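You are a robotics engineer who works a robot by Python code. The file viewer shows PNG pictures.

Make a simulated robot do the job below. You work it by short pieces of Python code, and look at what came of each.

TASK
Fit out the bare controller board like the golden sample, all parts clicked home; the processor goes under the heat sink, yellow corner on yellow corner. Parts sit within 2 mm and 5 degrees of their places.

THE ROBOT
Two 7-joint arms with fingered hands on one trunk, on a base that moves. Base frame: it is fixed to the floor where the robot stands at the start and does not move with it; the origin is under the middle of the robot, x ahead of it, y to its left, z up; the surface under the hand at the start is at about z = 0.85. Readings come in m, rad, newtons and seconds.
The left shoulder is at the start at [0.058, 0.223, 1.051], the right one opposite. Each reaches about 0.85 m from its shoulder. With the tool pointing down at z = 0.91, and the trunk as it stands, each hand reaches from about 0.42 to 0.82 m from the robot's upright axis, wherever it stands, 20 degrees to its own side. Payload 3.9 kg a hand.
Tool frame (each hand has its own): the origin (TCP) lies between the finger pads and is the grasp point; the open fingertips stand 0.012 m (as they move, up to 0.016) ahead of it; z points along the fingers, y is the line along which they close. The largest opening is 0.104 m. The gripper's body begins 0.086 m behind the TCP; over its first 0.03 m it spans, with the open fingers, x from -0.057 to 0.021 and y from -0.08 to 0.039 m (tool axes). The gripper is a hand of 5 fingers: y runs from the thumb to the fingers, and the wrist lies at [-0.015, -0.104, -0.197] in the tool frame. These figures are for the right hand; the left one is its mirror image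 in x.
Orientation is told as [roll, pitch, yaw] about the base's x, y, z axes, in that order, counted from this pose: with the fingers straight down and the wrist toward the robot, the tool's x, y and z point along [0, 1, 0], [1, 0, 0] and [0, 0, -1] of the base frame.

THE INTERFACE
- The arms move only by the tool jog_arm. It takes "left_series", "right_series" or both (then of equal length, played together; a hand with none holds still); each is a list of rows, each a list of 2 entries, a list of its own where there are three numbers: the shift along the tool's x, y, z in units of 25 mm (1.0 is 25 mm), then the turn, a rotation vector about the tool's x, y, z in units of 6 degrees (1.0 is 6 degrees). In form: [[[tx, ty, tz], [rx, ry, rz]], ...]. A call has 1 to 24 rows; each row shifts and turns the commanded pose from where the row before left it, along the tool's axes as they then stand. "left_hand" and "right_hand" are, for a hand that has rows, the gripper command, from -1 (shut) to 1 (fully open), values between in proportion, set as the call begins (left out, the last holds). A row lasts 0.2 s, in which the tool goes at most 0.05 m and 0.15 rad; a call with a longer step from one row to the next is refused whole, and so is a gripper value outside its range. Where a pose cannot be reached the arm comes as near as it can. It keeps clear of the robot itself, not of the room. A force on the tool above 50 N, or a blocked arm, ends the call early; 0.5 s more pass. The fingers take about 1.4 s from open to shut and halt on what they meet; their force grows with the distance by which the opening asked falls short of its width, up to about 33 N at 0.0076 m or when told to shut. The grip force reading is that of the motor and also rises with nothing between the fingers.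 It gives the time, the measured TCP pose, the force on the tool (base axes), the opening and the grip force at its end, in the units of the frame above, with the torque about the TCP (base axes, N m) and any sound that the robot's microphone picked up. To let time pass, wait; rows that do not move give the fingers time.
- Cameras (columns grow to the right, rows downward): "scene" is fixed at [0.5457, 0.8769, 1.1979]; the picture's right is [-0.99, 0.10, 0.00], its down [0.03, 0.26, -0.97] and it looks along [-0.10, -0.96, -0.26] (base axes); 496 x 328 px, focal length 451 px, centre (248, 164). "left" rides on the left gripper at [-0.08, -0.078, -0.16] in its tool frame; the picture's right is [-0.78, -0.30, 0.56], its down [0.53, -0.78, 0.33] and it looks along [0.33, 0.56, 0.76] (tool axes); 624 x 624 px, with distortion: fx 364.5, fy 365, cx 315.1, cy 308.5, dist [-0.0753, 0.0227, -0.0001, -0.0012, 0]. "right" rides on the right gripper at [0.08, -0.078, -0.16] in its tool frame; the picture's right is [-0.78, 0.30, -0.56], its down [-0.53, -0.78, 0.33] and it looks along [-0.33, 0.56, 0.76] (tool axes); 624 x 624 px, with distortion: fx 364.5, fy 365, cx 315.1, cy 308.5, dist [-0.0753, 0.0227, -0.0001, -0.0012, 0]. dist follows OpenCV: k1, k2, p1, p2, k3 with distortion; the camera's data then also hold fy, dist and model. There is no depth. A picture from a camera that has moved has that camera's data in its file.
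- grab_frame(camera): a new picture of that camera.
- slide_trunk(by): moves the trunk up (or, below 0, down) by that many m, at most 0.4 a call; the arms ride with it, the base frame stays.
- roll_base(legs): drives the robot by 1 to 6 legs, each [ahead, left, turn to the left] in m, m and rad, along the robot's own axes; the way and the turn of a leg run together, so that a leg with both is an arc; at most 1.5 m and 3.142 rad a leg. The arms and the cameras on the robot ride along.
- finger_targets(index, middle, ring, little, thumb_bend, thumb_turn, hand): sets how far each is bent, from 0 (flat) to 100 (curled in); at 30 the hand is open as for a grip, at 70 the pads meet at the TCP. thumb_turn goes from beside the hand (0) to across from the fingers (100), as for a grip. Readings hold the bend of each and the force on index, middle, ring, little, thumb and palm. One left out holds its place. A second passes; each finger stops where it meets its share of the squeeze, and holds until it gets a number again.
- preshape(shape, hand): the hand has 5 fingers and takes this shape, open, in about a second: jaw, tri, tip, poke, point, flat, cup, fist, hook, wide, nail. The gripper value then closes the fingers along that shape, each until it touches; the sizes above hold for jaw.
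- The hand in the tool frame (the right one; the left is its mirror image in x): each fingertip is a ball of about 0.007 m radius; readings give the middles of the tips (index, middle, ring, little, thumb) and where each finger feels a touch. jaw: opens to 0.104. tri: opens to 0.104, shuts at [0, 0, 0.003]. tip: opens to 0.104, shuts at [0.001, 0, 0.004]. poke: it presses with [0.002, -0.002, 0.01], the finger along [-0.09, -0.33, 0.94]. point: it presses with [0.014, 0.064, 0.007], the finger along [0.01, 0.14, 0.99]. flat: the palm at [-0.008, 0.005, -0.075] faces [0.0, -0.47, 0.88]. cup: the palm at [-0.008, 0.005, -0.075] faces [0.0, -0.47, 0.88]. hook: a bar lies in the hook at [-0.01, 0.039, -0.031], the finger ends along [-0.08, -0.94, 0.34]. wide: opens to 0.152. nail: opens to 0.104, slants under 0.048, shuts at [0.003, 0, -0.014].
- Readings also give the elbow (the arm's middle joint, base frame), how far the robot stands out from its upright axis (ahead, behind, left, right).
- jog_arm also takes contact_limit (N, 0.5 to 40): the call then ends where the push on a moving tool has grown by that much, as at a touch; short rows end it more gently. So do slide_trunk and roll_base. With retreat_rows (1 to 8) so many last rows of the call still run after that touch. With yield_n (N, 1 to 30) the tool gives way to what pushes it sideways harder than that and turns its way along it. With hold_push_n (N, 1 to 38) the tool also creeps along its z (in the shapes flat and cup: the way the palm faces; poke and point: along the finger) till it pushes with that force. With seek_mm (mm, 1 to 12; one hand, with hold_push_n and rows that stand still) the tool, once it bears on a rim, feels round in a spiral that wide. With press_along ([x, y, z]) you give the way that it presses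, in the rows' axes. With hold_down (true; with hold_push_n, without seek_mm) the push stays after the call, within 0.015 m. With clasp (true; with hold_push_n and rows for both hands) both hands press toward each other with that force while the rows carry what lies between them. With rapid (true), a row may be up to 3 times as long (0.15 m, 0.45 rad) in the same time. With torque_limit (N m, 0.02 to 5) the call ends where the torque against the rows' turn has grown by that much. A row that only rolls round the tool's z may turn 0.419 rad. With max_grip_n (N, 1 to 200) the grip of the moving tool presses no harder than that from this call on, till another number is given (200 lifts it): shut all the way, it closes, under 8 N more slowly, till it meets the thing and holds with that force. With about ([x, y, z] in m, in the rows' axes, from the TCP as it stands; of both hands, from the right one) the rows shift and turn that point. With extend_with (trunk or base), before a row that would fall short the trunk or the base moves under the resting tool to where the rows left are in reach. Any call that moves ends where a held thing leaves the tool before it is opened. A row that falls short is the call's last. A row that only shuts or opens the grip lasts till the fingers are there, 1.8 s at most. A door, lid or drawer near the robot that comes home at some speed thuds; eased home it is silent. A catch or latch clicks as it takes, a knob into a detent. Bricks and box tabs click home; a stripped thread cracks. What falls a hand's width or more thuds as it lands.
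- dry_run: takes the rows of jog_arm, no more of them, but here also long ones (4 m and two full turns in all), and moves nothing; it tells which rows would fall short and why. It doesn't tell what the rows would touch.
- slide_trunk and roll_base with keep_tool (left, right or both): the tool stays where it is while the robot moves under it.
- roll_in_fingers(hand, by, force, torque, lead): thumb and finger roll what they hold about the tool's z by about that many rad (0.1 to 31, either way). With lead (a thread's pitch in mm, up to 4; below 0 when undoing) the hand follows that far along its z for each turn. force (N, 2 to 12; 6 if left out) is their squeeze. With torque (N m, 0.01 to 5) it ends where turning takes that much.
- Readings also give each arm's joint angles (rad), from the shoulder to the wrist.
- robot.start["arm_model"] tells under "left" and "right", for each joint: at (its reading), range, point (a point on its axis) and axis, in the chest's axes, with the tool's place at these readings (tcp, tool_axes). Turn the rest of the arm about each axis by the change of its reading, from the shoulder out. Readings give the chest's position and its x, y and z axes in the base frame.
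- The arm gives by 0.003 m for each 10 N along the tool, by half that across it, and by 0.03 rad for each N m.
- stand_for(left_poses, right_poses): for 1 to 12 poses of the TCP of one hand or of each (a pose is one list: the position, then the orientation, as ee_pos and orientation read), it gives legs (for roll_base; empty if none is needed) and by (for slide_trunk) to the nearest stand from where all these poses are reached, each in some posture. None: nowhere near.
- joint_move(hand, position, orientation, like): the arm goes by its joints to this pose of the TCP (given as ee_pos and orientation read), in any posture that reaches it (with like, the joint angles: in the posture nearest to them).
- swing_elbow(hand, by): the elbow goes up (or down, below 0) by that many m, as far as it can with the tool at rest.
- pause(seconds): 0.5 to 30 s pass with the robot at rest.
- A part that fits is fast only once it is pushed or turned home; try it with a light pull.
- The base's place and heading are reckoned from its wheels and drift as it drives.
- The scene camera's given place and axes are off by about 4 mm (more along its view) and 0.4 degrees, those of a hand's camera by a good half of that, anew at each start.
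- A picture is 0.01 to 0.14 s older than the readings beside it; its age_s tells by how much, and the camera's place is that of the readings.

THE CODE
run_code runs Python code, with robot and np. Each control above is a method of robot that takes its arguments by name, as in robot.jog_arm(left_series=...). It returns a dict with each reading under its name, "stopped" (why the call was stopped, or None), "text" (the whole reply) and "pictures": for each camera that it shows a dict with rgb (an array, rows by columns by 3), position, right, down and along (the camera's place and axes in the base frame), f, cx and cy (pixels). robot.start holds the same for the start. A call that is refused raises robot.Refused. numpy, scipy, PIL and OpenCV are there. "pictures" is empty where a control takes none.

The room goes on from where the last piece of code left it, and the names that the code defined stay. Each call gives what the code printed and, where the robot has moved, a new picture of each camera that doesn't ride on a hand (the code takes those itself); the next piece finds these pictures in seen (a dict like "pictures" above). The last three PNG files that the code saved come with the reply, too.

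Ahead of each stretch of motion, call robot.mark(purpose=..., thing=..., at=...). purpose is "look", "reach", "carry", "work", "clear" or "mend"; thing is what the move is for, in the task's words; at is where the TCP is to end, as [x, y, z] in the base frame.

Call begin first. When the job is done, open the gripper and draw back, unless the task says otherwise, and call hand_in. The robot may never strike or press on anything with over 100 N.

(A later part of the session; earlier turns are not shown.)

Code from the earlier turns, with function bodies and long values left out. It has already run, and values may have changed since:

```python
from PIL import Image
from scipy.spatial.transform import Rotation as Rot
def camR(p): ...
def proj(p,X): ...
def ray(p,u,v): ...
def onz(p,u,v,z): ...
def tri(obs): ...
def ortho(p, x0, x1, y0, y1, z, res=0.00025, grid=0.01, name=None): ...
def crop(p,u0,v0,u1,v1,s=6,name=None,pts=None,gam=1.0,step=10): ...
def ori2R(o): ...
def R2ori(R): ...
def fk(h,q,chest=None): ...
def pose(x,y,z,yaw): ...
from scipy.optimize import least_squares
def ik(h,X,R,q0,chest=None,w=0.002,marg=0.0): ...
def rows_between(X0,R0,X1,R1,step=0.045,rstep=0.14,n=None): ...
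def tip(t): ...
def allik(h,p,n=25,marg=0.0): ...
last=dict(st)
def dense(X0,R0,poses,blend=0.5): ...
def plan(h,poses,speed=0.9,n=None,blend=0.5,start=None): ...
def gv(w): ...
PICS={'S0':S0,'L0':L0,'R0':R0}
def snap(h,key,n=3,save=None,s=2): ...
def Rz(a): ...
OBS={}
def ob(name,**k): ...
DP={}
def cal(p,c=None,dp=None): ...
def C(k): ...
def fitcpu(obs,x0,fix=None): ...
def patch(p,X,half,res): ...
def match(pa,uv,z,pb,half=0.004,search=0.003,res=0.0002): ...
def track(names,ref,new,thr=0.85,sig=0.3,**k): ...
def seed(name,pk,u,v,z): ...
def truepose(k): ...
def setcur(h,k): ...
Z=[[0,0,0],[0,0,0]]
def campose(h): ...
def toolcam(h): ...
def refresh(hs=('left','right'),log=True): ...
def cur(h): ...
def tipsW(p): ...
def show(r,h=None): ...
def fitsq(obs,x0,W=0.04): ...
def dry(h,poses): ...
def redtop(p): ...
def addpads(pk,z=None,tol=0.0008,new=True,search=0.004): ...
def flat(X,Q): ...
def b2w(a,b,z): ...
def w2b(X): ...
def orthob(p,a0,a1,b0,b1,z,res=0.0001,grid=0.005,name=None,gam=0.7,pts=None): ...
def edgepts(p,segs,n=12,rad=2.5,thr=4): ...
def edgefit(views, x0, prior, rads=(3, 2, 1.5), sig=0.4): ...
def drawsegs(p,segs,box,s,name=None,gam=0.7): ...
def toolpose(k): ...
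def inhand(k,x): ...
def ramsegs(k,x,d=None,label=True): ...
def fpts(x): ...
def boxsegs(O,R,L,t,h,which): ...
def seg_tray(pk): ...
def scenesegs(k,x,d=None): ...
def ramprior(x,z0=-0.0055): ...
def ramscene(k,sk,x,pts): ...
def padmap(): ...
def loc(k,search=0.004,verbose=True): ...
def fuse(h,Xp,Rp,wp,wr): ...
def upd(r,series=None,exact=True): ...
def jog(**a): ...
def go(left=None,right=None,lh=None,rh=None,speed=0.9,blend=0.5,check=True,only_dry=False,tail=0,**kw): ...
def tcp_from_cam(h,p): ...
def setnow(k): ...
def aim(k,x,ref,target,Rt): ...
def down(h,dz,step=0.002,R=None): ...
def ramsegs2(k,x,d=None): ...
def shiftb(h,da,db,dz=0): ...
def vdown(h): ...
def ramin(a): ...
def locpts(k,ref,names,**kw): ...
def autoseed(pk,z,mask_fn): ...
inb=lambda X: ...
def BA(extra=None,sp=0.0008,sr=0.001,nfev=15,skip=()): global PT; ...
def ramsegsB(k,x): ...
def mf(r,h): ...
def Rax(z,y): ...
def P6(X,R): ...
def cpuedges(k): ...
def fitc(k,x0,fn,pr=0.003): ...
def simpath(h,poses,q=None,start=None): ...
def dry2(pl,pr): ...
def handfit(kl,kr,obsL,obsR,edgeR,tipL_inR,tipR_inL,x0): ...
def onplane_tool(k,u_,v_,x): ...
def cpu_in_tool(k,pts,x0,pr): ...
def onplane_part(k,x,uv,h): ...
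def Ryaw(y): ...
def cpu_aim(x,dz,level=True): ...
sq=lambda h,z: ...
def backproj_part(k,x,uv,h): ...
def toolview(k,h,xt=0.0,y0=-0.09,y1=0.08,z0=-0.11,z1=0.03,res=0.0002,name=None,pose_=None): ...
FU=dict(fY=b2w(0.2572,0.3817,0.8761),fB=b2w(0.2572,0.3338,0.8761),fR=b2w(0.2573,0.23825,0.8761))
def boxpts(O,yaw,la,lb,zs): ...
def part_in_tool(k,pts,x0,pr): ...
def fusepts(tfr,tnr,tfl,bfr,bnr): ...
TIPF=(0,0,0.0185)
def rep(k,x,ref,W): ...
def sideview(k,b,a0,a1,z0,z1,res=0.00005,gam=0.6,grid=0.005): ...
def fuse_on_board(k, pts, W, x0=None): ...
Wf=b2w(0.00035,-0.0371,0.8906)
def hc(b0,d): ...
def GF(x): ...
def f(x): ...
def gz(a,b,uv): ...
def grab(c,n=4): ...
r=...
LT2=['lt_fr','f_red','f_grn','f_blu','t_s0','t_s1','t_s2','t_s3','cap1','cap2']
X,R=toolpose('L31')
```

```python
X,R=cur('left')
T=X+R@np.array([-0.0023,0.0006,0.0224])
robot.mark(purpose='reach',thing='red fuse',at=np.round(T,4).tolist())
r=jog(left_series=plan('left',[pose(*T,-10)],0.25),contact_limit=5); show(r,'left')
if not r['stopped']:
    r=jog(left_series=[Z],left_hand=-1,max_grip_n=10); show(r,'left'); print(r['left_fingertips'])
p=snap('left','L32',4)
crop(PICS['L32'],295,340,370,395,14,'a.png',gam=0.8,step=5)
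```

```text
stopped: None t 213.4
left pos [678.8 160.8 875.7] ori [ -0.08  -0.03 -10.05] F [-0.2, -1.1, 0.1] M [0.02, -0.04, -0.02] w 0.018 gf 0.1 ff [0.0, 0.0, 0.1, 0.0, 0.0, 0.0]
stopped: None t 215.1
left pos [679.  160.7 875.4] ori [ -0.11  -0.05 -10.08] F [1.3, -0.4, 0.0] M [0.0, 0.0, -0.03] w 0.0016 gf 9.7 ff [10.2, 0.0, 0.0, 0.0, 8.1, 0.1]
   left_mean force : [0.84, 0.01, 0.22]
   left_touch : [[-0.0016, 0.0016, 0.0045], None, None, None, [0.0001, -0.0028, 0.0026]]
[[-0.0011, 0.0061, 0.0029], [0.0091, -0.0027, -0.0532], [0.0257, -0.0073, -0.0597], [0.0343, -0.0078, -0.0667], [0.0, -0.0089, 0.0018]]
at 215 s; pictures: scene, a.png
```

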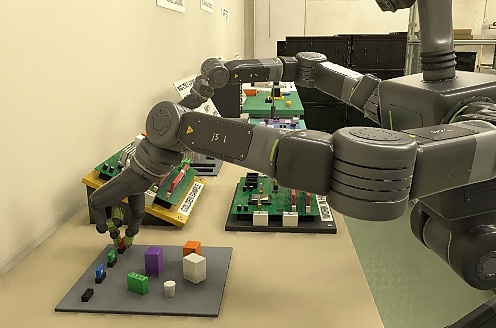

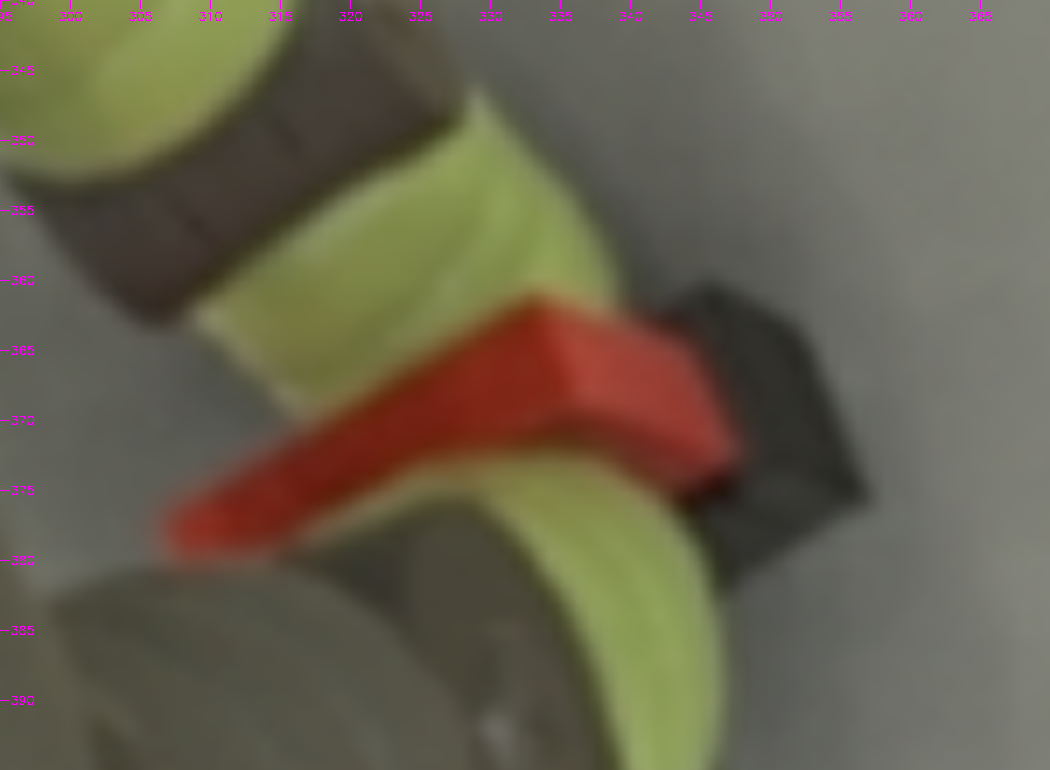

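```python
DP['L32']=np.zeros(6)
def fit_fuse(k,cs,z0=0.0):
    t=last['left_touch']; yc=(t[0][1]+t[4][1])/2+0.0003
    pts=fusepts(*cs)
    def f(x):
        O,R=inhand(k,x); Rp=Rot.from_rotvec(x[3:]).as_matrix(); yy=x[1]+Rp[1,2]*(0.0033-x[2])
        return np.r_[((proj(C(k),np.array([q for q,uv in pts])@R.T+O)-np.array([uv for q,uv in pts]))/0.4).ravel(),(yy-yc)/0.0006,(x[2]-z0)/0.0008,x[3]/0.1,x[4]/0.07,x[5]/0.1]
    s=least_squares(f,np.zeros(6),x_scale=0.001); print(k,np.round(s.x[:3]*1000,1),np.round(np.rad2deg(s.x[3:]),1),'res',np.round(s.fun,1)); return s.x
xf=fit_fuse('L32',((333.3,360.6),(336.0,369.3),(305.8,377.0),(344.6,364.3),(348.3,372.5)))
Wf=b2w(0.00035,-0.0691,0.8906)
xq=xf.copy(); xq[3:]*=0.8
P=aim(None,xq,TIPF,Wf+np.array([0,0,0.007]),Ryaw(-10))
X,R=cur('left')
robot.mark(purpose='carry',thing='red fuse',at=np.round(P[:3],4).tolist())
r=jog(left_series=down('left',-0.012,0.006),contact_limit=8); show(r,'left')
if not r['stopped']:
    P1=list(P); P1[0]+=0.005; P1[1]+=0.02; P1[2]=0.95
    r=go(left=[pose(X[0],X[1],0.915,-10),pose(0.61,0.17,0.945,-10),pose(0.48,0.12,0.955,-10),P1,P],speed=0.95)
    p=snap('left','L33',5); loc('L33'); setnow('L33')
    crop(C('L33'),295,345,375,400,14,'a.png',gam=0.6,step=5,pts=boxpts(Wf,-10,0.0108,0.0236,[0]))
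```

```text
L32 [ 1.8  0.2 -1.1] [-1.8 -2.4  1. ] res [-0.6  0.1  0.7 -0.1  1.7 -0.1 -0.1  0.2 -1.4  0.4  1.  -1.4 -0.3 -0.6  0.2]
stopped: None t 216.4
left pos [679.  160.4 887. ] ori [ -0.13  -0.02 -10.1 ] F [-0.2, -0.2, 0.4] M [0.01, -0.02, 0.03] w 0.0001 gf 10.1 ff [9.5, 0.0, 0.1, 0.0, 9.4, 0.0]
   left_touch : [[-0.0016, 0.0004, 0.0042], None, None, None, [-0.0002, -0.0041, 0.003]]
stopped: None t 219.6
left pos [373.9 -99.  913.9] ori [ 2.02  1.34 -9.21] F [0.1, 0.5, 0.2] M [-0.03, 0.0, 0.0] w 0.0 gf 10.3 ff [9.4, 0.0, 0.1, 0.0, 9.4, 0.1]
   left_touch : [[-0.0014, 0.0015, 0.0043], None, None, None, [-0.0011, -0.0035, 0.0033]]
loc L33 18 of 26 shift [ 0.4 -0.8  0. ] dp [-0.8 -0.5  1.3  0.8  0.1  0.2] rms px 0.16
at 220 s; pictures: scene, a.png
```

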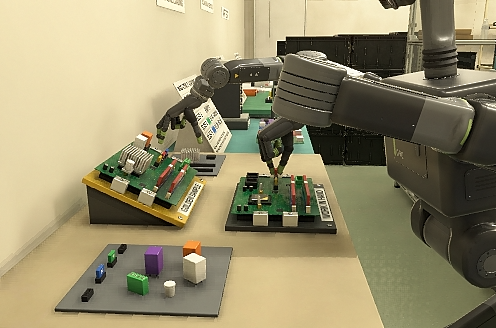

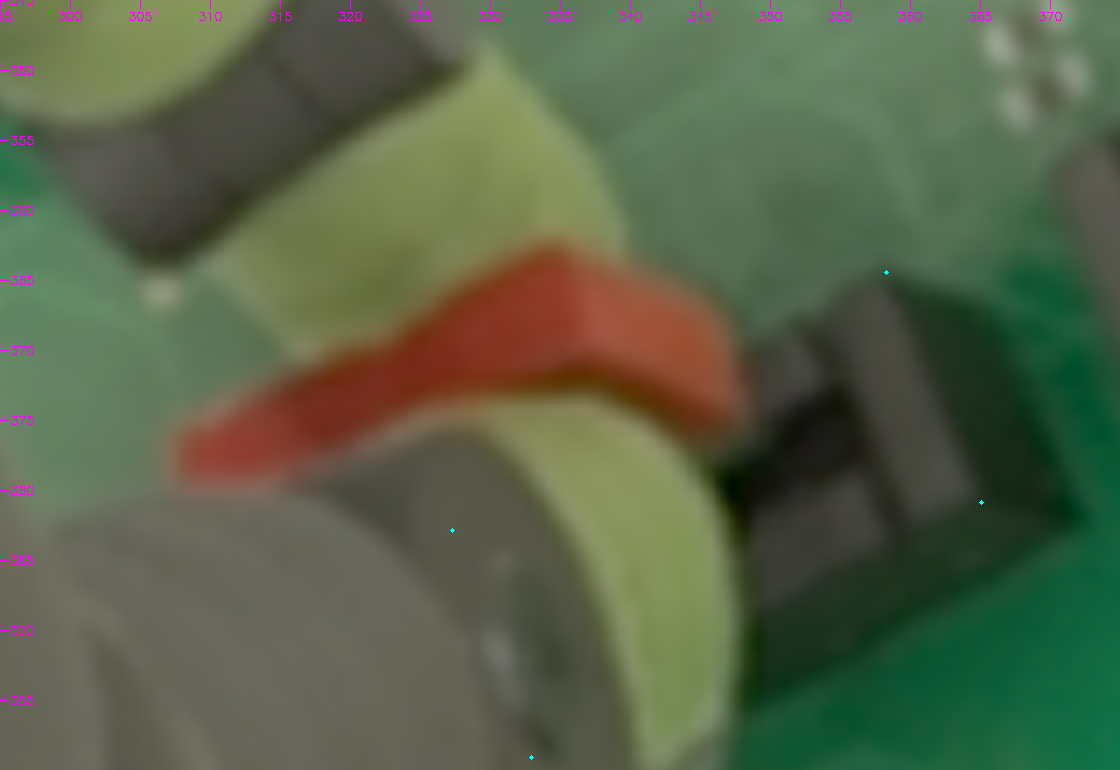

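```python
xf=fit_fuse('L33',((334.6,361.8),(337.0,370.3),(306.8,376.7),(345.8,366.3),(348.8,375.0)),z0=0.0)
rep('L33',xf,TIPF,Wf)
P=aim(None,xf,TIPF,Wf+np.array([0,0,0.002]),Ryaw(-10))
robot.mark(purpose='carry',thing='red fuse',at=np.round(P[:3],4).tolist())
r=go(left=[P],speed=0.3,check=False)
p=snap('left','L34',3); loc('L34'); setnow('L34')
d=rep('L34',xf,TIPF,Wf)
O,R=inhand('L34',xf)
crop(C('L34'),300,345,370,395,15,'a.png',gam=0.5,step=5,pts=[O+R@np.array(q) for q,_ in fusepts(*[0]*5)]+boxpts(Wf,-10,0.0108,0.0236,[0]))
snap('scene','S26',12)
Image.fromarray(np.hstack([sideview(k,-0.060,-0.015,0.015,0.875,0.925,res=0.00007) for k in('S26',)])).save('b.png')
```

```text
L33 [ 1.6 -0.1 -0.8] [ 0.9 -1.   3.1] res [-0.3 -0.3  0.4  0.3  0.8  0.1  0.   0.5 -0.7 -0.3  0.9 -1.   0.2 -0.3  0.5]
tip rel. target (a,b,z) [-0.32 -0.54  7.56] ori [  0.9   2.3 -12.3]
stopped: None t 220.9
left pos [373.  -99.7 910.1] ori [ 1.02 -0.89 -6.86] F [0.5, -0.2, 0.6] M [0.01, -0.01, 0.01] w 0.0 gf 9.8 ff [9.2, 0.0, 0.1, 0.0, 9.2, 0.1]
   left_touch : [[-0.0013, 0.0003, 0.004], None, None, None, [-0.0011, -0.0044, 0.0028]]
loc L34 18 of 26 shift [0.5 1.3 0. ] dp [-0.9 -2.   0.6  0.8  0.1 -0.5] rms px 0.16
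tip rel. target (a,b,z) [-1.54 -1.57  1.46] ori [ 0.1  0.1 -9.9]
at 223 s; pictures: scene, a.png, b.png
```

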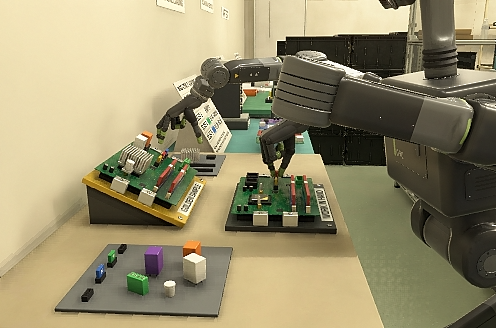

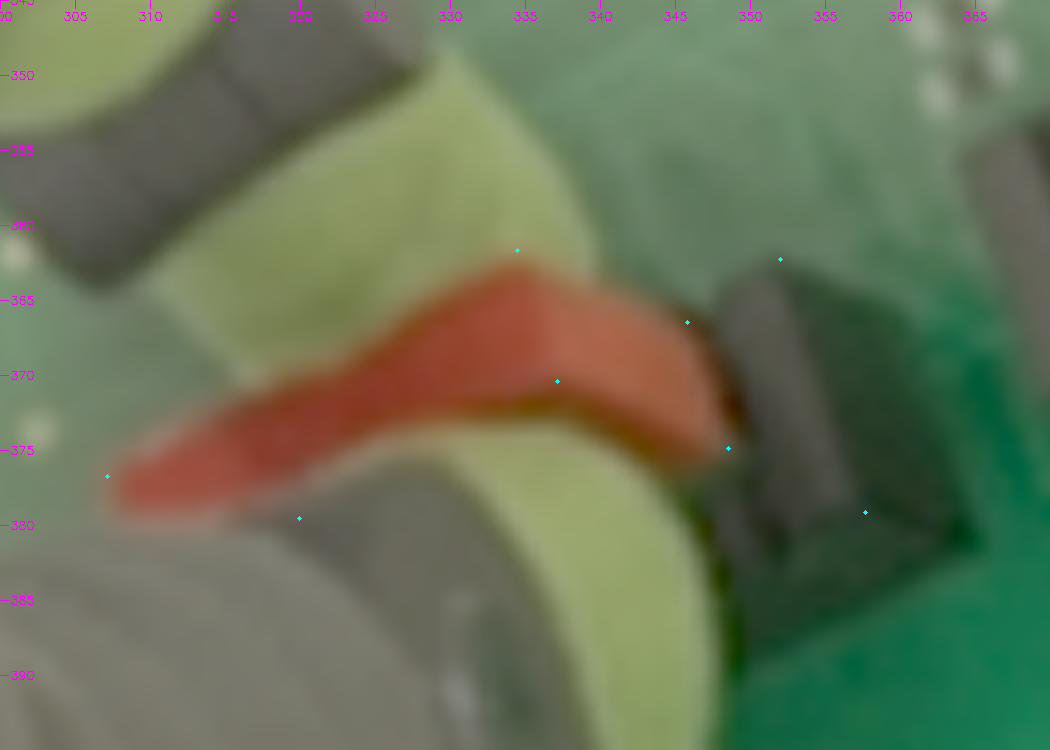

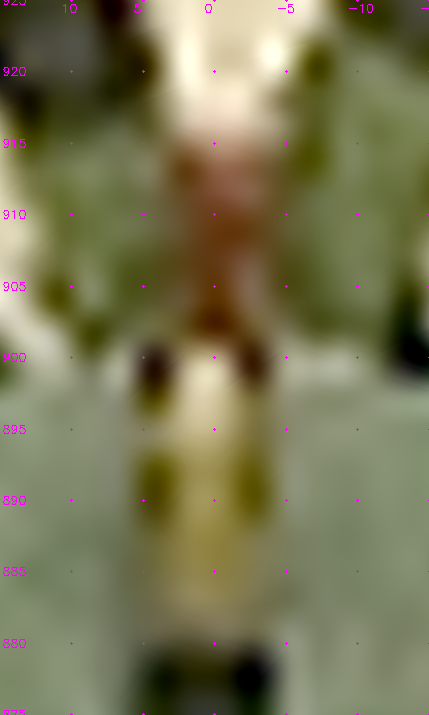

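```python
KN=[35]
def nk(h='left'):
    KN[0]+=1; return ('L' if h=='left' else 'R')+str(KN[0]+(0 if h=='left' else 100))
def look(h,n=3):
    k=nk(h); snap(h,k,n); loc(k); setnow(k); return k
def showfuse(k,x,name='a.png'):
    O,R=inhand(k,x); crop(C(k),300,345,370,395,15,name,gam=0.5,step=5,pts=[O+R@np.array(q) for q,_ in fusepts(*[0]*5)]+boxpts(Wf,-10,0.0108,0.0236,[0]))
r=jog(left_series=[shiftb('left',-d[0],-d[1],0)])
k=look('left'); d=rep(k,xf,TIPF,Wf)
if np.abs(d[:2]).max()<0.0008:
    robot.mark(purpose='work',thing='red fuse',at=np.round(Wf+np.array([0,0,0.011]),4).tolist())
    r=jog(left_series=[shiftb('left',-d[0]*0.7,-d[1]*0.7,-0.0005)]+down('left',0.008,0.002),contact_limit=4); show(r,'left')
    k=look('left'); d=rep(k,xf,TIPF,Wf)
showfuse(k,xf)
```

```text
loc L36 21 of 29 shift [1.8 2.5 0. ] dp [-2.  -3.   0.4  0.5  0.2 -0.1] rms px 0.16
tip rel. target (a,b,z) [-0.17 -0.28  1.71] ori [ 0.2  0.1 -9.9]
stopped: stopped in row 4 (left hand): the force on the tool changed by as much as was asked; the commanded pose now lies on the row's line, as far along as the tool got t 227.1
left pos [374.7 -97.1 906.1] ori [ 1.15 -0.74 -6.85] F [-0.3, -0.4, 0.7] M [0.02, 0.01, -0.03] w 0.0 gf 10.4 ff [9.5, 0.0, 0.0, 0.1, 9.6, 0.1]
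   left_touch : [[-0.0011, 0.001, 0.0028], None, None, None, [-0.0012, -0.0038, 0.0041]]
   stopped in row 4 (left hand) : the force on the tool changed by as much as was asked; the commanded pose now lies on the row's line, as far along as the tool got
loc L37 20 of 29 shift [0.3 2.1 0. ] dp [-0.6 -3.1  0.8  0.4  0.1  0.4] rms px 0.16
tip rel. target (a,b,z) [ 0.72  0.13 -1.03] ori [ 0.2  0.2 -9.9]
at 228 s; pictures: scene, a.png
```

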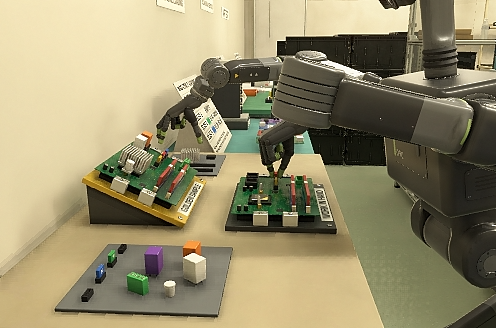

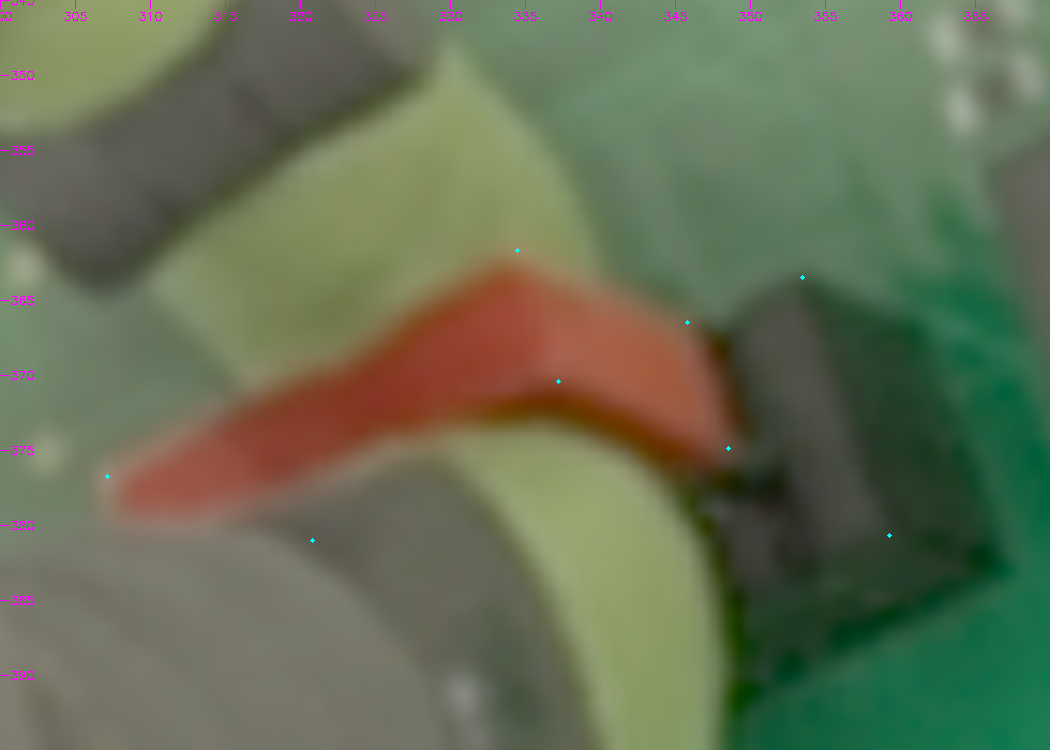

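```python
r=jog(left_series=[shiftb('left',-0.0005,0,0)]+[Z]*11,max_grip_n=14,hold_push_n=14,press_along=vdown('left')); show(r,'left')
k=look('left'); d=rep(k,xf,TIPF,Wf)
crop(C(k),295,345,370,400,14,'a.png',gam=0.5,step=5,pts=boxpts(Wf,-10,0.0052,0.0188,[0.0136,0.0018]))
```

```text
stopped: None t 232.6
left pos [375.3 -97.9 899.4] ori [ 0.93 -1.12 -6.75] F [-1.9, 1.2, 13.5] M [0.03, 0.07, 0.01] w 0.001 gf 13.7 ff [14.6, 0.0, 0.1, 0.0, 20.6, 0.0]
   left_mean force : [-1.51, -0.12, 11.83]
   left_touch : [[-0.0021, 0.0029, 0.004], None, None, None, [-0.0004, -0.0036, 0.0043]]
   heard : snap
loc L38 16 of 24 shift [1.4 1.3 0. ] dp [-2.  -2.6  1.3  0.8  0.1  0.1] rms px 0.16
tip rel. target (a,b,z) [ 1.05 -0.02 -7.05] ori [-0.  -0.2 -9.9]
at 233 s; pictures: scene, a.png
```

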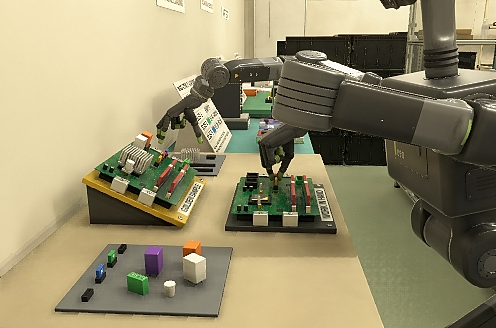

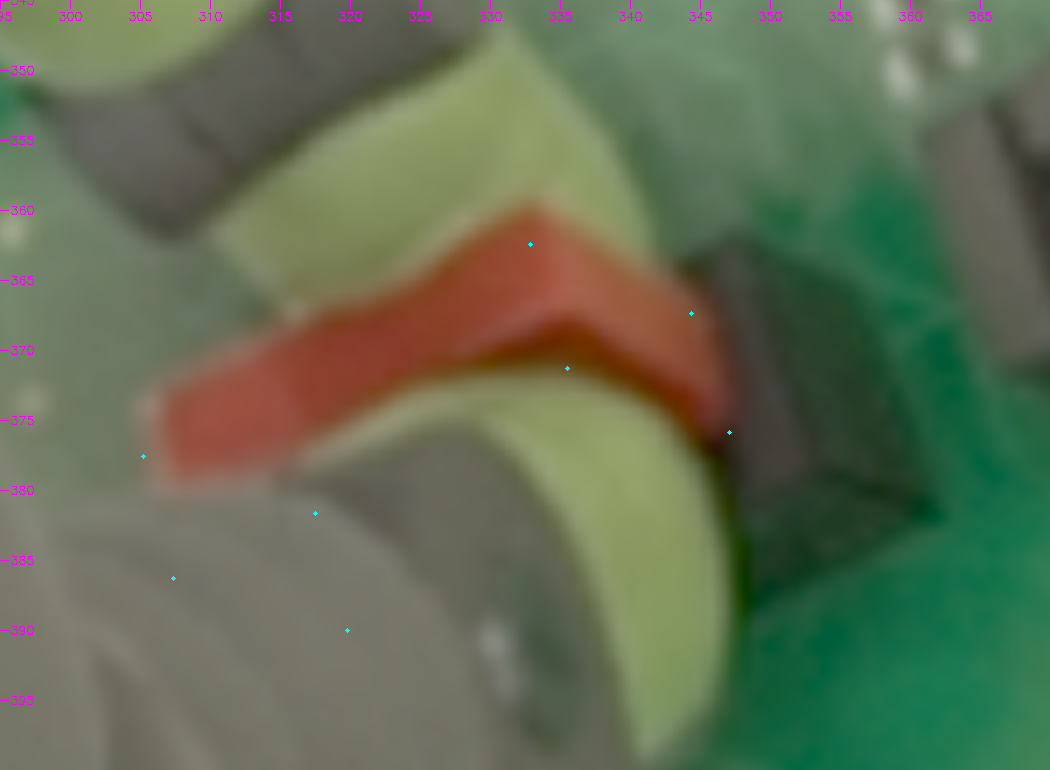

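```python
r=jog(left_series=[shiftb('left',-0.0004,0,0.0042)]*2+[Z,Z]); show(r,'left')
if 'heard' not in r:
    F_=FU['fB']
    robot.mark(purpose='reach',thing='blue fuse',at=np.round(F_+np.array([0,0,0.018]),4).tolist())
    X,R=cur('left')
    path=[pose(X[0],X[1],0.925,-7),pose(X[0]+0.02,X[1]+0.03,0.945,-7),pose(0.50,0.14,0.95,-10),pose(F_[0]-0.03,F_[1]-0.005,0.935,-10),pose(F_[0],F_[1],0.893,-10)]
    rows=[Z]+plan('left',path,0.95)
    t=robot.dry_run(left_series=rows)['text']; print(len(rows),t[:30])
    if 'every row' in t:
        r=jog(left_series=rows,left_hand=gv(0.017)); show(r,'left')
        k=nk(); p=snap('left',k,5)
        locpts(k,'L7',['t_s0','t_s1','t_s2','t_s3','cap1','lt_fr','f_grn','t_c0','t_c1']); setnow(k)
        crop(C(k),315,345,385,405,14,'a.png',gam=0.8,pts=boxpts(F_,-10,0.0052,0.0188,[0,-0.012]),step=5)
        X,R=toolpose(k); print(R.T@(F_-X)*1000, np.rad2deg(R2ori(R)), last['left_fingertips'])
```

```text
stopped: None t 235.9
left pos [374.4 -97.9 900.8] ori [ 1.1  -0.99 -6.74] F [1.5, -0.7, -1.1] M [-0.01, -0.02, 0.0] w 0.0011 gf 13.6 ff [14.7, 0.1, 0.0, 0.0, 12.3, 0.0]
   left_mean force : [1.62, 0.14, -0.41]
   left_touch : [[-0.002, 0.001, 0.004], None, None, None, [-0.0024, -0.0039, 0.0016]]
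14 every row is in reach
left fin
stopped: None t 240.4
left pos [691.3 258.7 895.2] ori [ -0.22   0.35 -10.08] F [0.9, 0.1, 0.1] M [0.0, 0.02, -0.02] w 0.0175 gf 0.1 ff [0.1, 0.1, 0.0, 0.0, 0.1, 0.1]
loc L39 9 dp [-0.5 -1.2 -0.1  0.2  0.3 -1. ] rms px 0.69
[-1.3532  5.843  18.7282] [ -0.3791   0.2862 -10.0648] [[-0.0003, 0.0154, 0.0048], [0.0088, -0.0038, -0.047], [0.0248, -0.0069, -0.0559], [0.036, -0.0084, -0.0616], [-0.0005, -0.0168, 0.0022]]
at 242 s; pictures: scene, a.png
```

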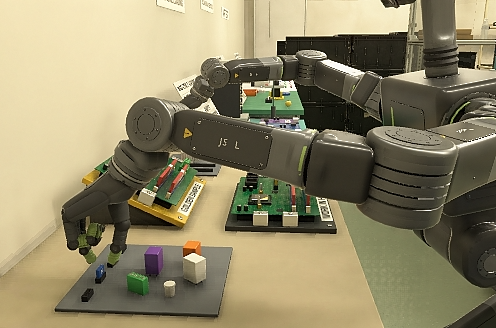

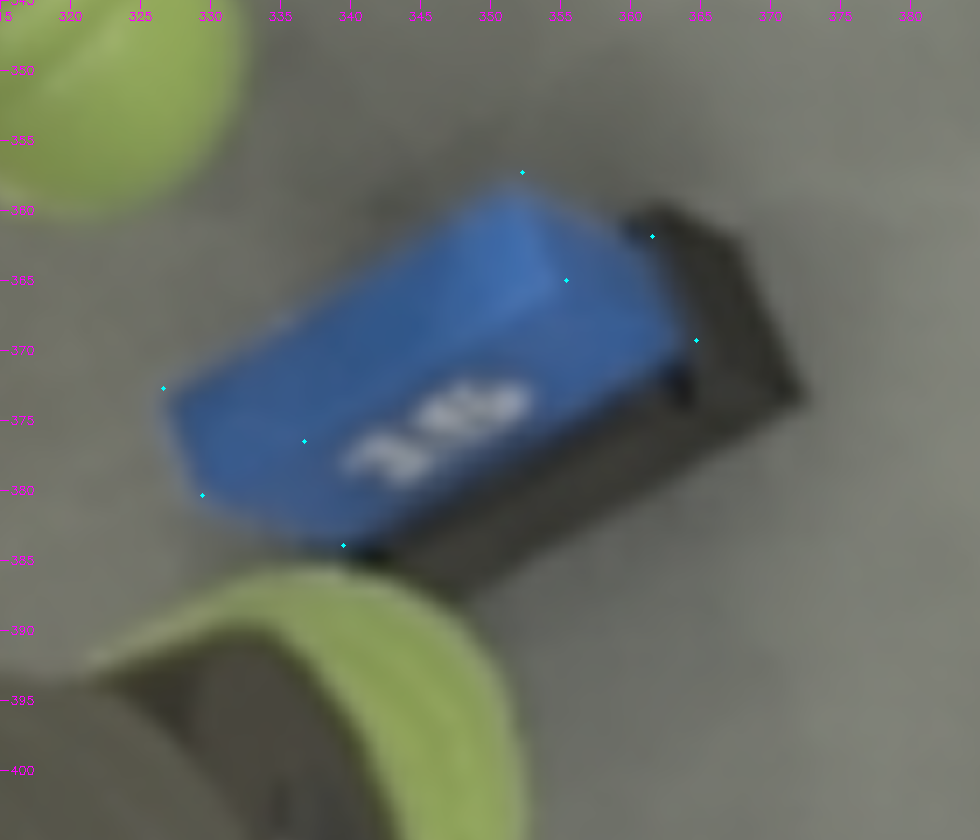

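```python
X,R=cur('left')
T0=X+R@np.array([-0.0007,0.005,0.005]); T=X+R@np.array([-0.0007,0.0052,0.0183])
robot.mark(purpose='reach',thing='blue fuse',at=np.round(T,4).tolist())
r=jog(left_series=plan('left',[pose(*T0,-10),pose(*T,-10)],0.22),contact_limit=5); show(r,'left')
if not r['stopped']:
    r=jog(left_series=[Z],left_hand=-1,max_grip_n=10); show(r,'left'); print(r['left_fingertips'])
k=nk(); p=snap('left',k,4)
crop(PICS[k],295,340,370,395,14,'a.png',gam=0.8,step=5)
```

```text
stopped: None t 243.1
left pos [696.6 254.8 876.4] ori [  0.12  -0.14 -10.01] F [1.1, 0.5, -0.5] M [0.0, 0.0, 0.02] w 0.0175 gf 0.0 ff [0.0, 0.0, 0.0, 0.0, 0.1, 0.0]
stopped: None t 244.8
left pos [697.  254.9 876.4] ori [  0.18  -0.21 -10.01] F [-1.2, 1.1, 0.3] M [-0.03, 0.04, 0.03] w 0.0019 gf 10.0 ff [8.3, 0.0, 0.0, 0.0, 9.9, 0.1]
   left_mean force : [-0.3, 0.21, 0.11]
   left_touch : [[-0.0023, 0.0041, 0.0034], None, None, None, [-0.0007, -0.0027, 0.0038]]
[[-0.0023, 0.0085, 0.0038], [0.0082, -0.0025, -0.0529], [0.0254, -0.0082, -0.0614], [0.0357, -0.0068, -0.0666], [-0.0002, -0.0076, 0.0027]]
at 245 s; pictures: scene, a.png
```

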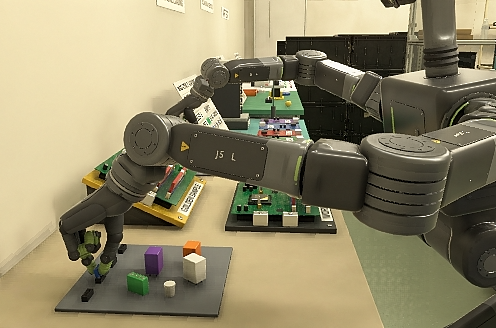

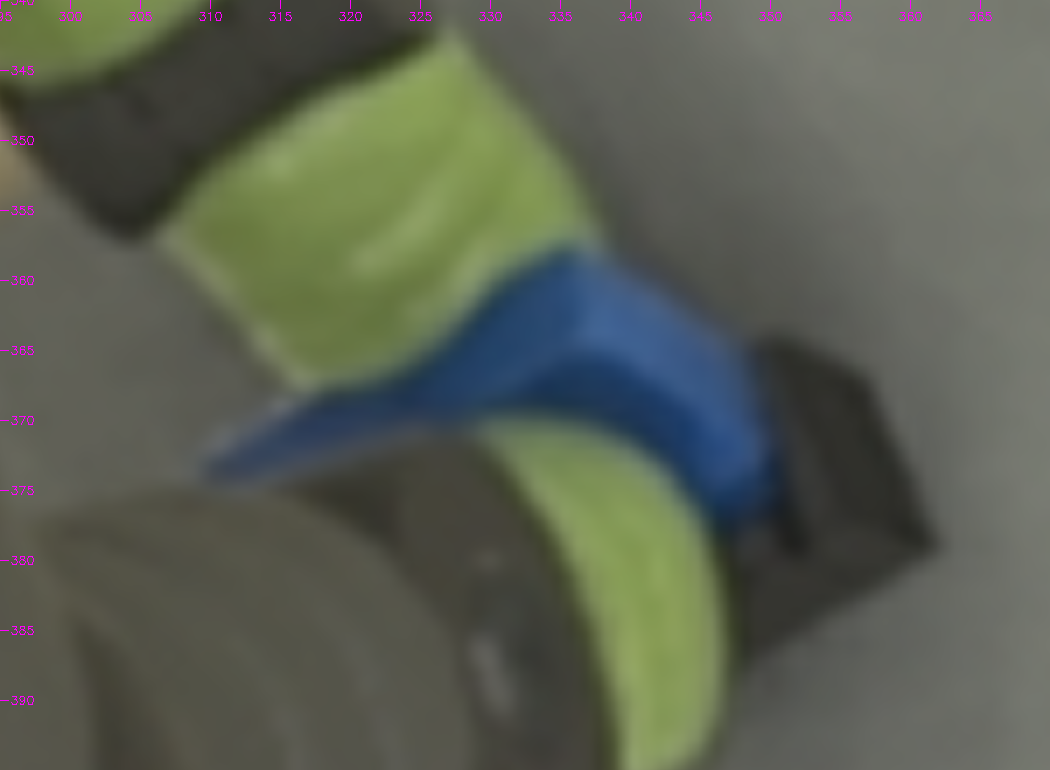

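```python
locpts(k,'L39',['t_s0','t_s1','t_s2','t_s3','cap1','lt_fr','f_grn','t_c0','t_c1']); setnow(k)
X,R=toolpose(k); print(R.T@(FU['fB']-X)*1000)
xf=fit_fuse(k,((336.3,357.0),(338.0,365.0),(308.5,372.5),(348.3,365.5),(350.8,374.7)),z0=0.0)
O,R=inhand(k,xf)
crop(C(k),295,340,370,395,14,'a.png',gam=0.6,step=5,pts=[O+R@np.array(q) for q,_ in fusepts(*[0]*5)])
```

```text
loc L40 9 dp [-1.7 -1.2  0.1  0.2  0.4  0.1] rms px 0.72
[-0.2376 -1.4151  0.3286]
L40 [-0.1  1.9 -0.7] [12.6  0.2  2.7] res [ 0.3  0.6  0.2  0.4  0.9  0.   0.2  1.3 -1.5 -2.2  0.1 -0.9  2.2  0.1  0.5]
at 245 s; pictures: a.png
```

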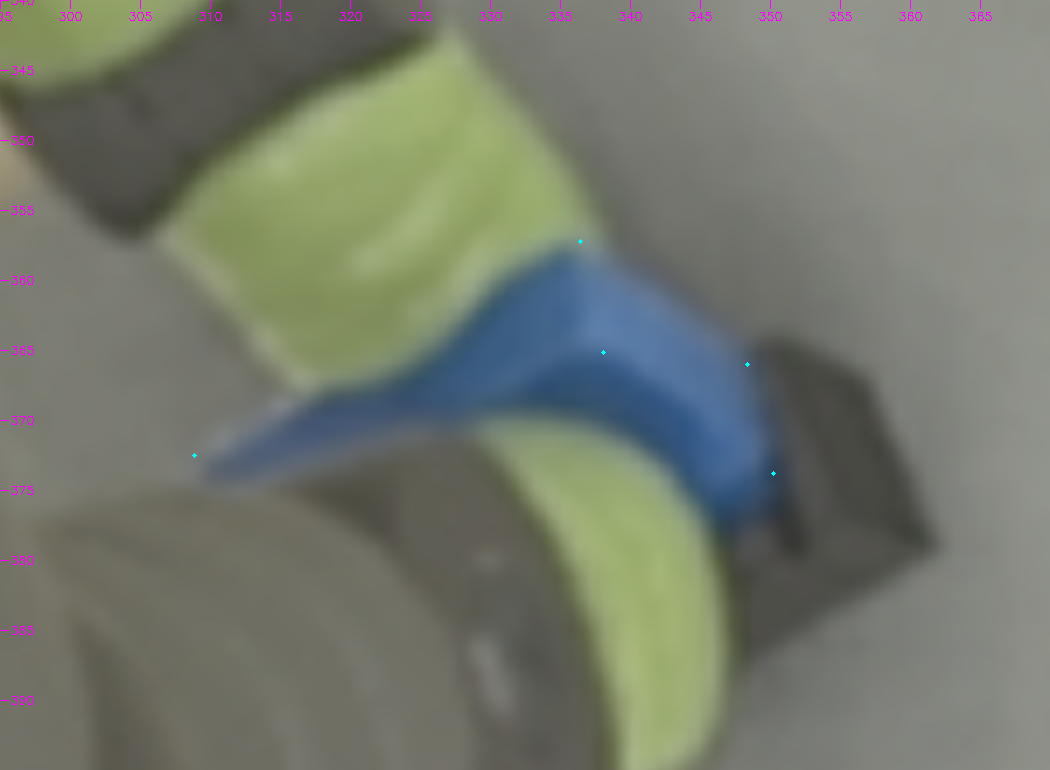

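```python
robot.mark(purpose='mend',thing='blue fuse',at=[0.695,0.255,0.875])
r=jog(left_series=[Z,shiftb('left',-0.0017,0,-0.0013)],left_hand=gv(0.010)); show(r,'left')
r=jog(left_series=[Z],left_hand=-1,max_grip_n=10); show(r,'left'); print(r['left_fingertips'])
k=nk(); p=snap('left',k,4)
crop(PICS[k],295,340,370,395,14,'a.png',gam=0.6,step=5)
```

```text
stopped: None t 246.9
left pos [696.3 254.5 875.1] ori [  0.29  -0.28 -10.03] F [0.3, -0.4, -0.3] M [0.01, 0.03, -0.01] w 0.0084 gf 0.0 ff [0.0, 0.1, 0.1, 0.0, 0.0, 0.0]
stopped: None t 248.9
left pos [696.5 254.8 875.1] ori [  0.3   -0.3  -10.03] F [-1.8, 0.2, 0.3] M [0.03, -0.02, -0.03] w 0.0001 gf 9.5 ff [9.4, 0.1, 0.0, 0.1, 11.0, 0.0]
   left_mean force : [-0.65, 0.26, 0.45]
   left_touch : [[-0.0019, 0.0033, 0.0037], None, None, None, [0.0006, -0.0027, 0.0041]]
[[-0.0024, 0.0071, 0.0041], [0.009, -0.0047, -0.0534], [0.0246, -0.0069, -0.0612], [0.036, -0.0075, -0.0667], [0.0001, -0.0077, 0.0028]]
at 249 s; pictures: scene, a.png
```

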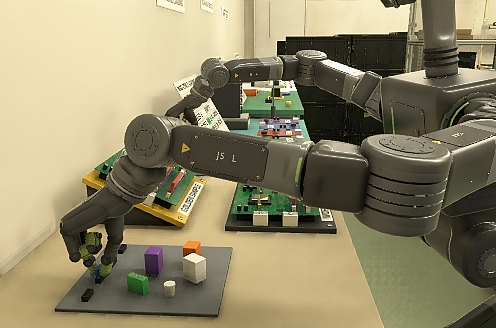

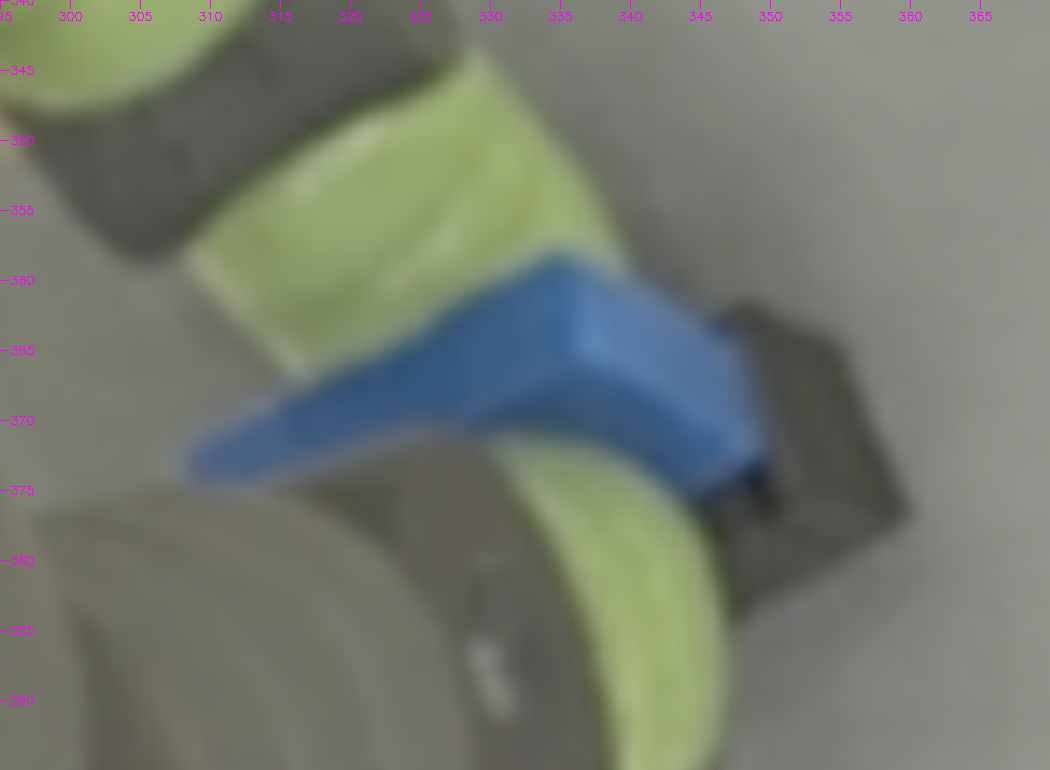

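```python
DP[k]=np.zeros(6)
xf=fit_fuse(k,((335.3,357.5),(337.2,365.8),(307.5,372.3),(347.5,364.5),(350.0,372.8)),z0=-0.0008)
Wf=b2w(0.00035,-0.1011,0.8906)
P=aim(None,xf,TIPF,Wf+np.array([0,0,0.006]),Ryaw(-10))
X,R=cur('left')
robot.mark(purpose='carry',thing='blue fuse',at=np.round(P[:3],4).tolist())
r=jog(left_series=down('left',-0.012,0.006),contact_limit=8); show(r,'left')
if not r['stopped']:
    P1=list(P); P1[0]+=0.005; P1[1]+=0.02; P1[2]=0.95
    r=go(left=[pose(X[0],X[1],0.915,-10),pose(0.62,0.22,0.945,-10),pose(0.48,0.12,0.955,-10),P1,P],speed=0.95)
    k=look('left',5)
    crop(C(k),295,345,375,400,14,'a.png',gam=0.6,step=5,pts=boxpts(Wf,-10,0.0108,0.0236,[0]))
```

```text
L41 [ 0.   1.6 -1.7] [ 7.5 -1.3  3.9] res [ 0.1 -0.1  0.3  0.2  1.2  0.2 -0.2  0.1 -1.2 -0.2  0.5 -1.1  1.3 -0.3  0.7]
stopped: None t 250.3
left pos [696.7 254.5 886.8] ori [  0.29  -0.3  -10.05] F [0.2, 0.4, 0.3] M [0.02, -0.03, -0.01] w 0.0001 gf 9.4 ff [10.3, 0.0, 0.0, 0.0, 10.4, 0.1]
   left_touch : [[-0.0017, 0.0031, 0.0038], None, None, None, [0.0, -0.0025, 0.0037]]
stopped: None t 254.2
left pos [ 372.4 -130.9  913.5] ori [ 0.97 -7.59 -5.98] F [1.3, -0.4, 0.8] M [-0.03, -0.01, -0.01] w 0.0001 gf 9.9 ff [10.3, 0.0, 0.1, 0.0, 10.4, 0.0]
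   left_touch : [[-0.0026, 0.0032, 0.0036], None, None, None, [-0.0011, -0.002, 0.0041]]
loc L42 13 of 17 shift [ 0.7 -0.   0. ] dp [-0.8 -0.6  0.4  0.4  0.1  0.5] rms px 0.22
at 255 s; pictures: scene, a.png
```

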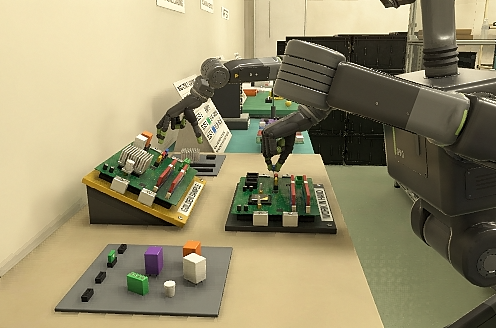

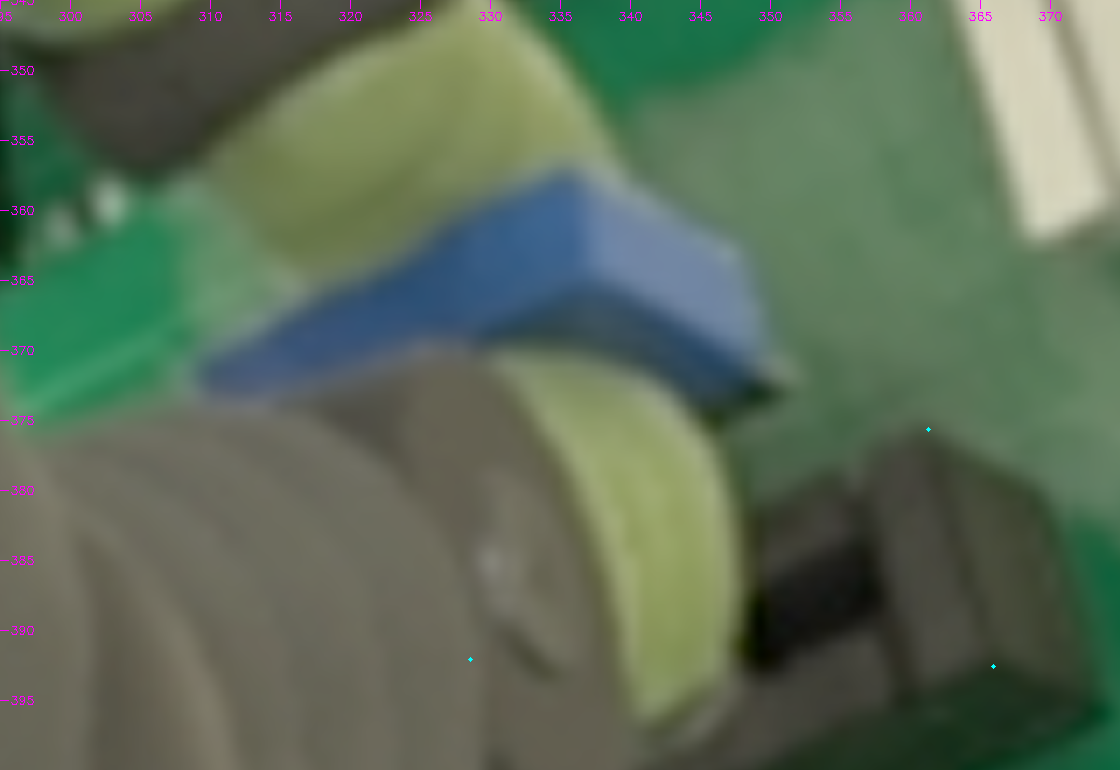

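```python
print(np.round(P[:3],4)); print(last['text'][:900])
xf=fit_fuse(k,((335.6,356.5),(337.5,364.8),(308.0,371.0),(347.8,363.0),(350.2,371.5)),z0=-0.0008)
rep(k,xf,TIPF,Wf)
P=aim(None,xf,TIPF,Wf+np.array([0,0,0.003]),Ryaw(-10))
print(dry('left',[P]))
P2=aim(None,xf,TIPF,Wf+np.array([0,0,-0.012]),Ryaw(-10)); print(dry('left',[P,P2]))
```

```text
[ 0.3665 -0.1295  0.9133]
t: 254.2
left_ee_pos: [0.3725, -0.1301, 0.9136]
left_orientation: [0.018, -0.134, -0.103]
left_contact_force: [1.3, -0.4, 0.8]
left_moment: [-0.03, -0.01, -0.01]
left_gripper_width: 0.0001
left_gripper_force: 9.9
left_shape: tip
left_bend: [69.0, 100.0, 100.0, 100.0, 70.0, 100.0]
left_finger forces: [10.3, 0.0, 0.1, 0.0, 10.4, 0.0]
left_fingertips: [[-0.0024, 0.0071, 0.0041], [0.0098, -0.0033, -0.0576], [0.026, -0.0042, -0.0653], [0.0371, -0.0052, -0.0712], [-0.0008, -0.0067, 0.0035]]
left_touch: [[-0.0026, 0.0032, 0.0036], -, -, -, [-0.0011, -0.002, 0.0041]]
left_joint angles: [2.046, -0.103, -1.607, 1.99, 1.114, -1.714, 1.97]
left_elbow: [0.3684, 0.1677, 1.1462]
right_ee_pos: [0.6024, -0.4472, 0.9134]
right_orientation: [0.006, -0.003, -0.174]
right_contact_force: [-0.8, 0.3, -0.1]
right_moment: [0.0, 0.03, -0.01]
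right_gripper_width: 0.0968
right_gripper_force: 0.0
right_shape: tri
ri
L42 [-0.4  2.  -1.7] [ 6.5 -1.8  4.5] res [ 0.1 -0.2  0.3  0.3  0.9  0.3 -0.1  0.3 -0.9 -0.3  0.9 -1.2  1.1 -0.4  0.8]
tip rel. target (a,b,z) [ 6.18 -2.76  6.75] ori [ -0.5  -1.  -10.6]
every row is in reach
every row is in reach
at 257 s; pictures: scene
```

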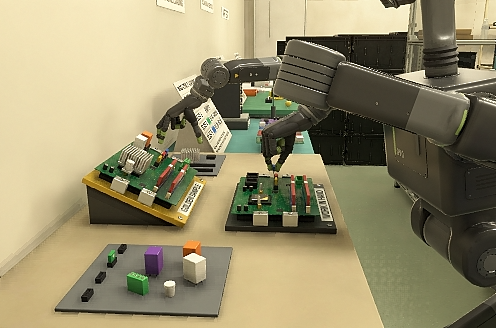

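```python
P=aim(None,xf,TIPF,Wf+np.array([0,0,0.0025]),Ryaw(-10))
robot.mark(purpose='carry',thing='blue fuse',at=np.round(P[:3],4).tolist())
r=go(left=[P],speed=0.2,check=False)
k=look('left'); d=rep(k,xf,TIPF,Wf)
if np.abs(d[:2]).max()>=0.0008:
    r=jog(left_series=[shiftb('left',-d[0],-d[1],0)]); k=look('left'); d=rep(k,xf,TIPF,Wf)
if np.abs(d[:2]).max()<0.0008:
    robot.mark(purpose='work',thing='blue fuse',at=np.round(Wf+np.array([0,0,0.011]),4).tolist())
    r=jog(left_series=[shiftb('left',-d[0]*0.5,-d[1]*0.5,-0.0005)]+down('left',0.009,0.002),contact_limit=4); show(r,'left')
    k=look('left'); d=rep(k,xf,TIPF,Wf)
showfuse(k,xf)
```

```text
stopped: None t 257.3
left pos [ 366.1 -128.5  909.7] ori [ 1.61 -6.59 -5.51] F [0.6, -0.8, 0.2] M [-0.01, 0.03, 0.0] w 0.0001 gf 9.9 ff [10.1, 0.0, 0.0, 0.0, 10.2, 0.0]
   left_touch : [[-0.0018, 0.0026, 0.0048], None, None, None, [-0.0015, -0.0021, 0.0041]]
loc L43 10 of 17 shift [0.3 1.2 0. ] dp [-0.4 -1.8  0.5  0.2 -0.   0.8] rms px 0.24
tip rel. target (a,b,z) [-0.63  0.37  2.62] ori [ 0.3 -0.  -9.8]
stopped: stopped in row 5 (left hand): the force on the tool changed by as much as was asked; the commanded pose now lies on the row's line, as far along as the tool got t 259.1
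left pos [ 366.4 -128.   906. ] ori [ 1.8  -6.75 -5.42] F [0.2, 0.3, 0.0] M [-0.01, -0.01, -0.02] w 0.0001 gf 9.4 ff [11.2, 0.0, 0.1, 0.1, 10.3, 0.1]
   left_touch : [[-0.0017, 0.003, 0.004], None, None, None, [0.0001, -0.0019, 0.0042]]
   stopped in row 5 (left hand) : the force on the tool changed by as much as was asked; the commanded pose now lies on the row's line, as far along as the tool got
loc L44 6 of 18 shift [1.3 1.2 0. ] dp [-1.3 -1.1 -0.1 -0.1  0.2  0. ] rms px 0.24
tip rel. target (a,b,z) [-0.58  0.03 -1.35] ori [ 0.2 -0.2 -9.8]
at 259 s; pictures: scene, a.png
```

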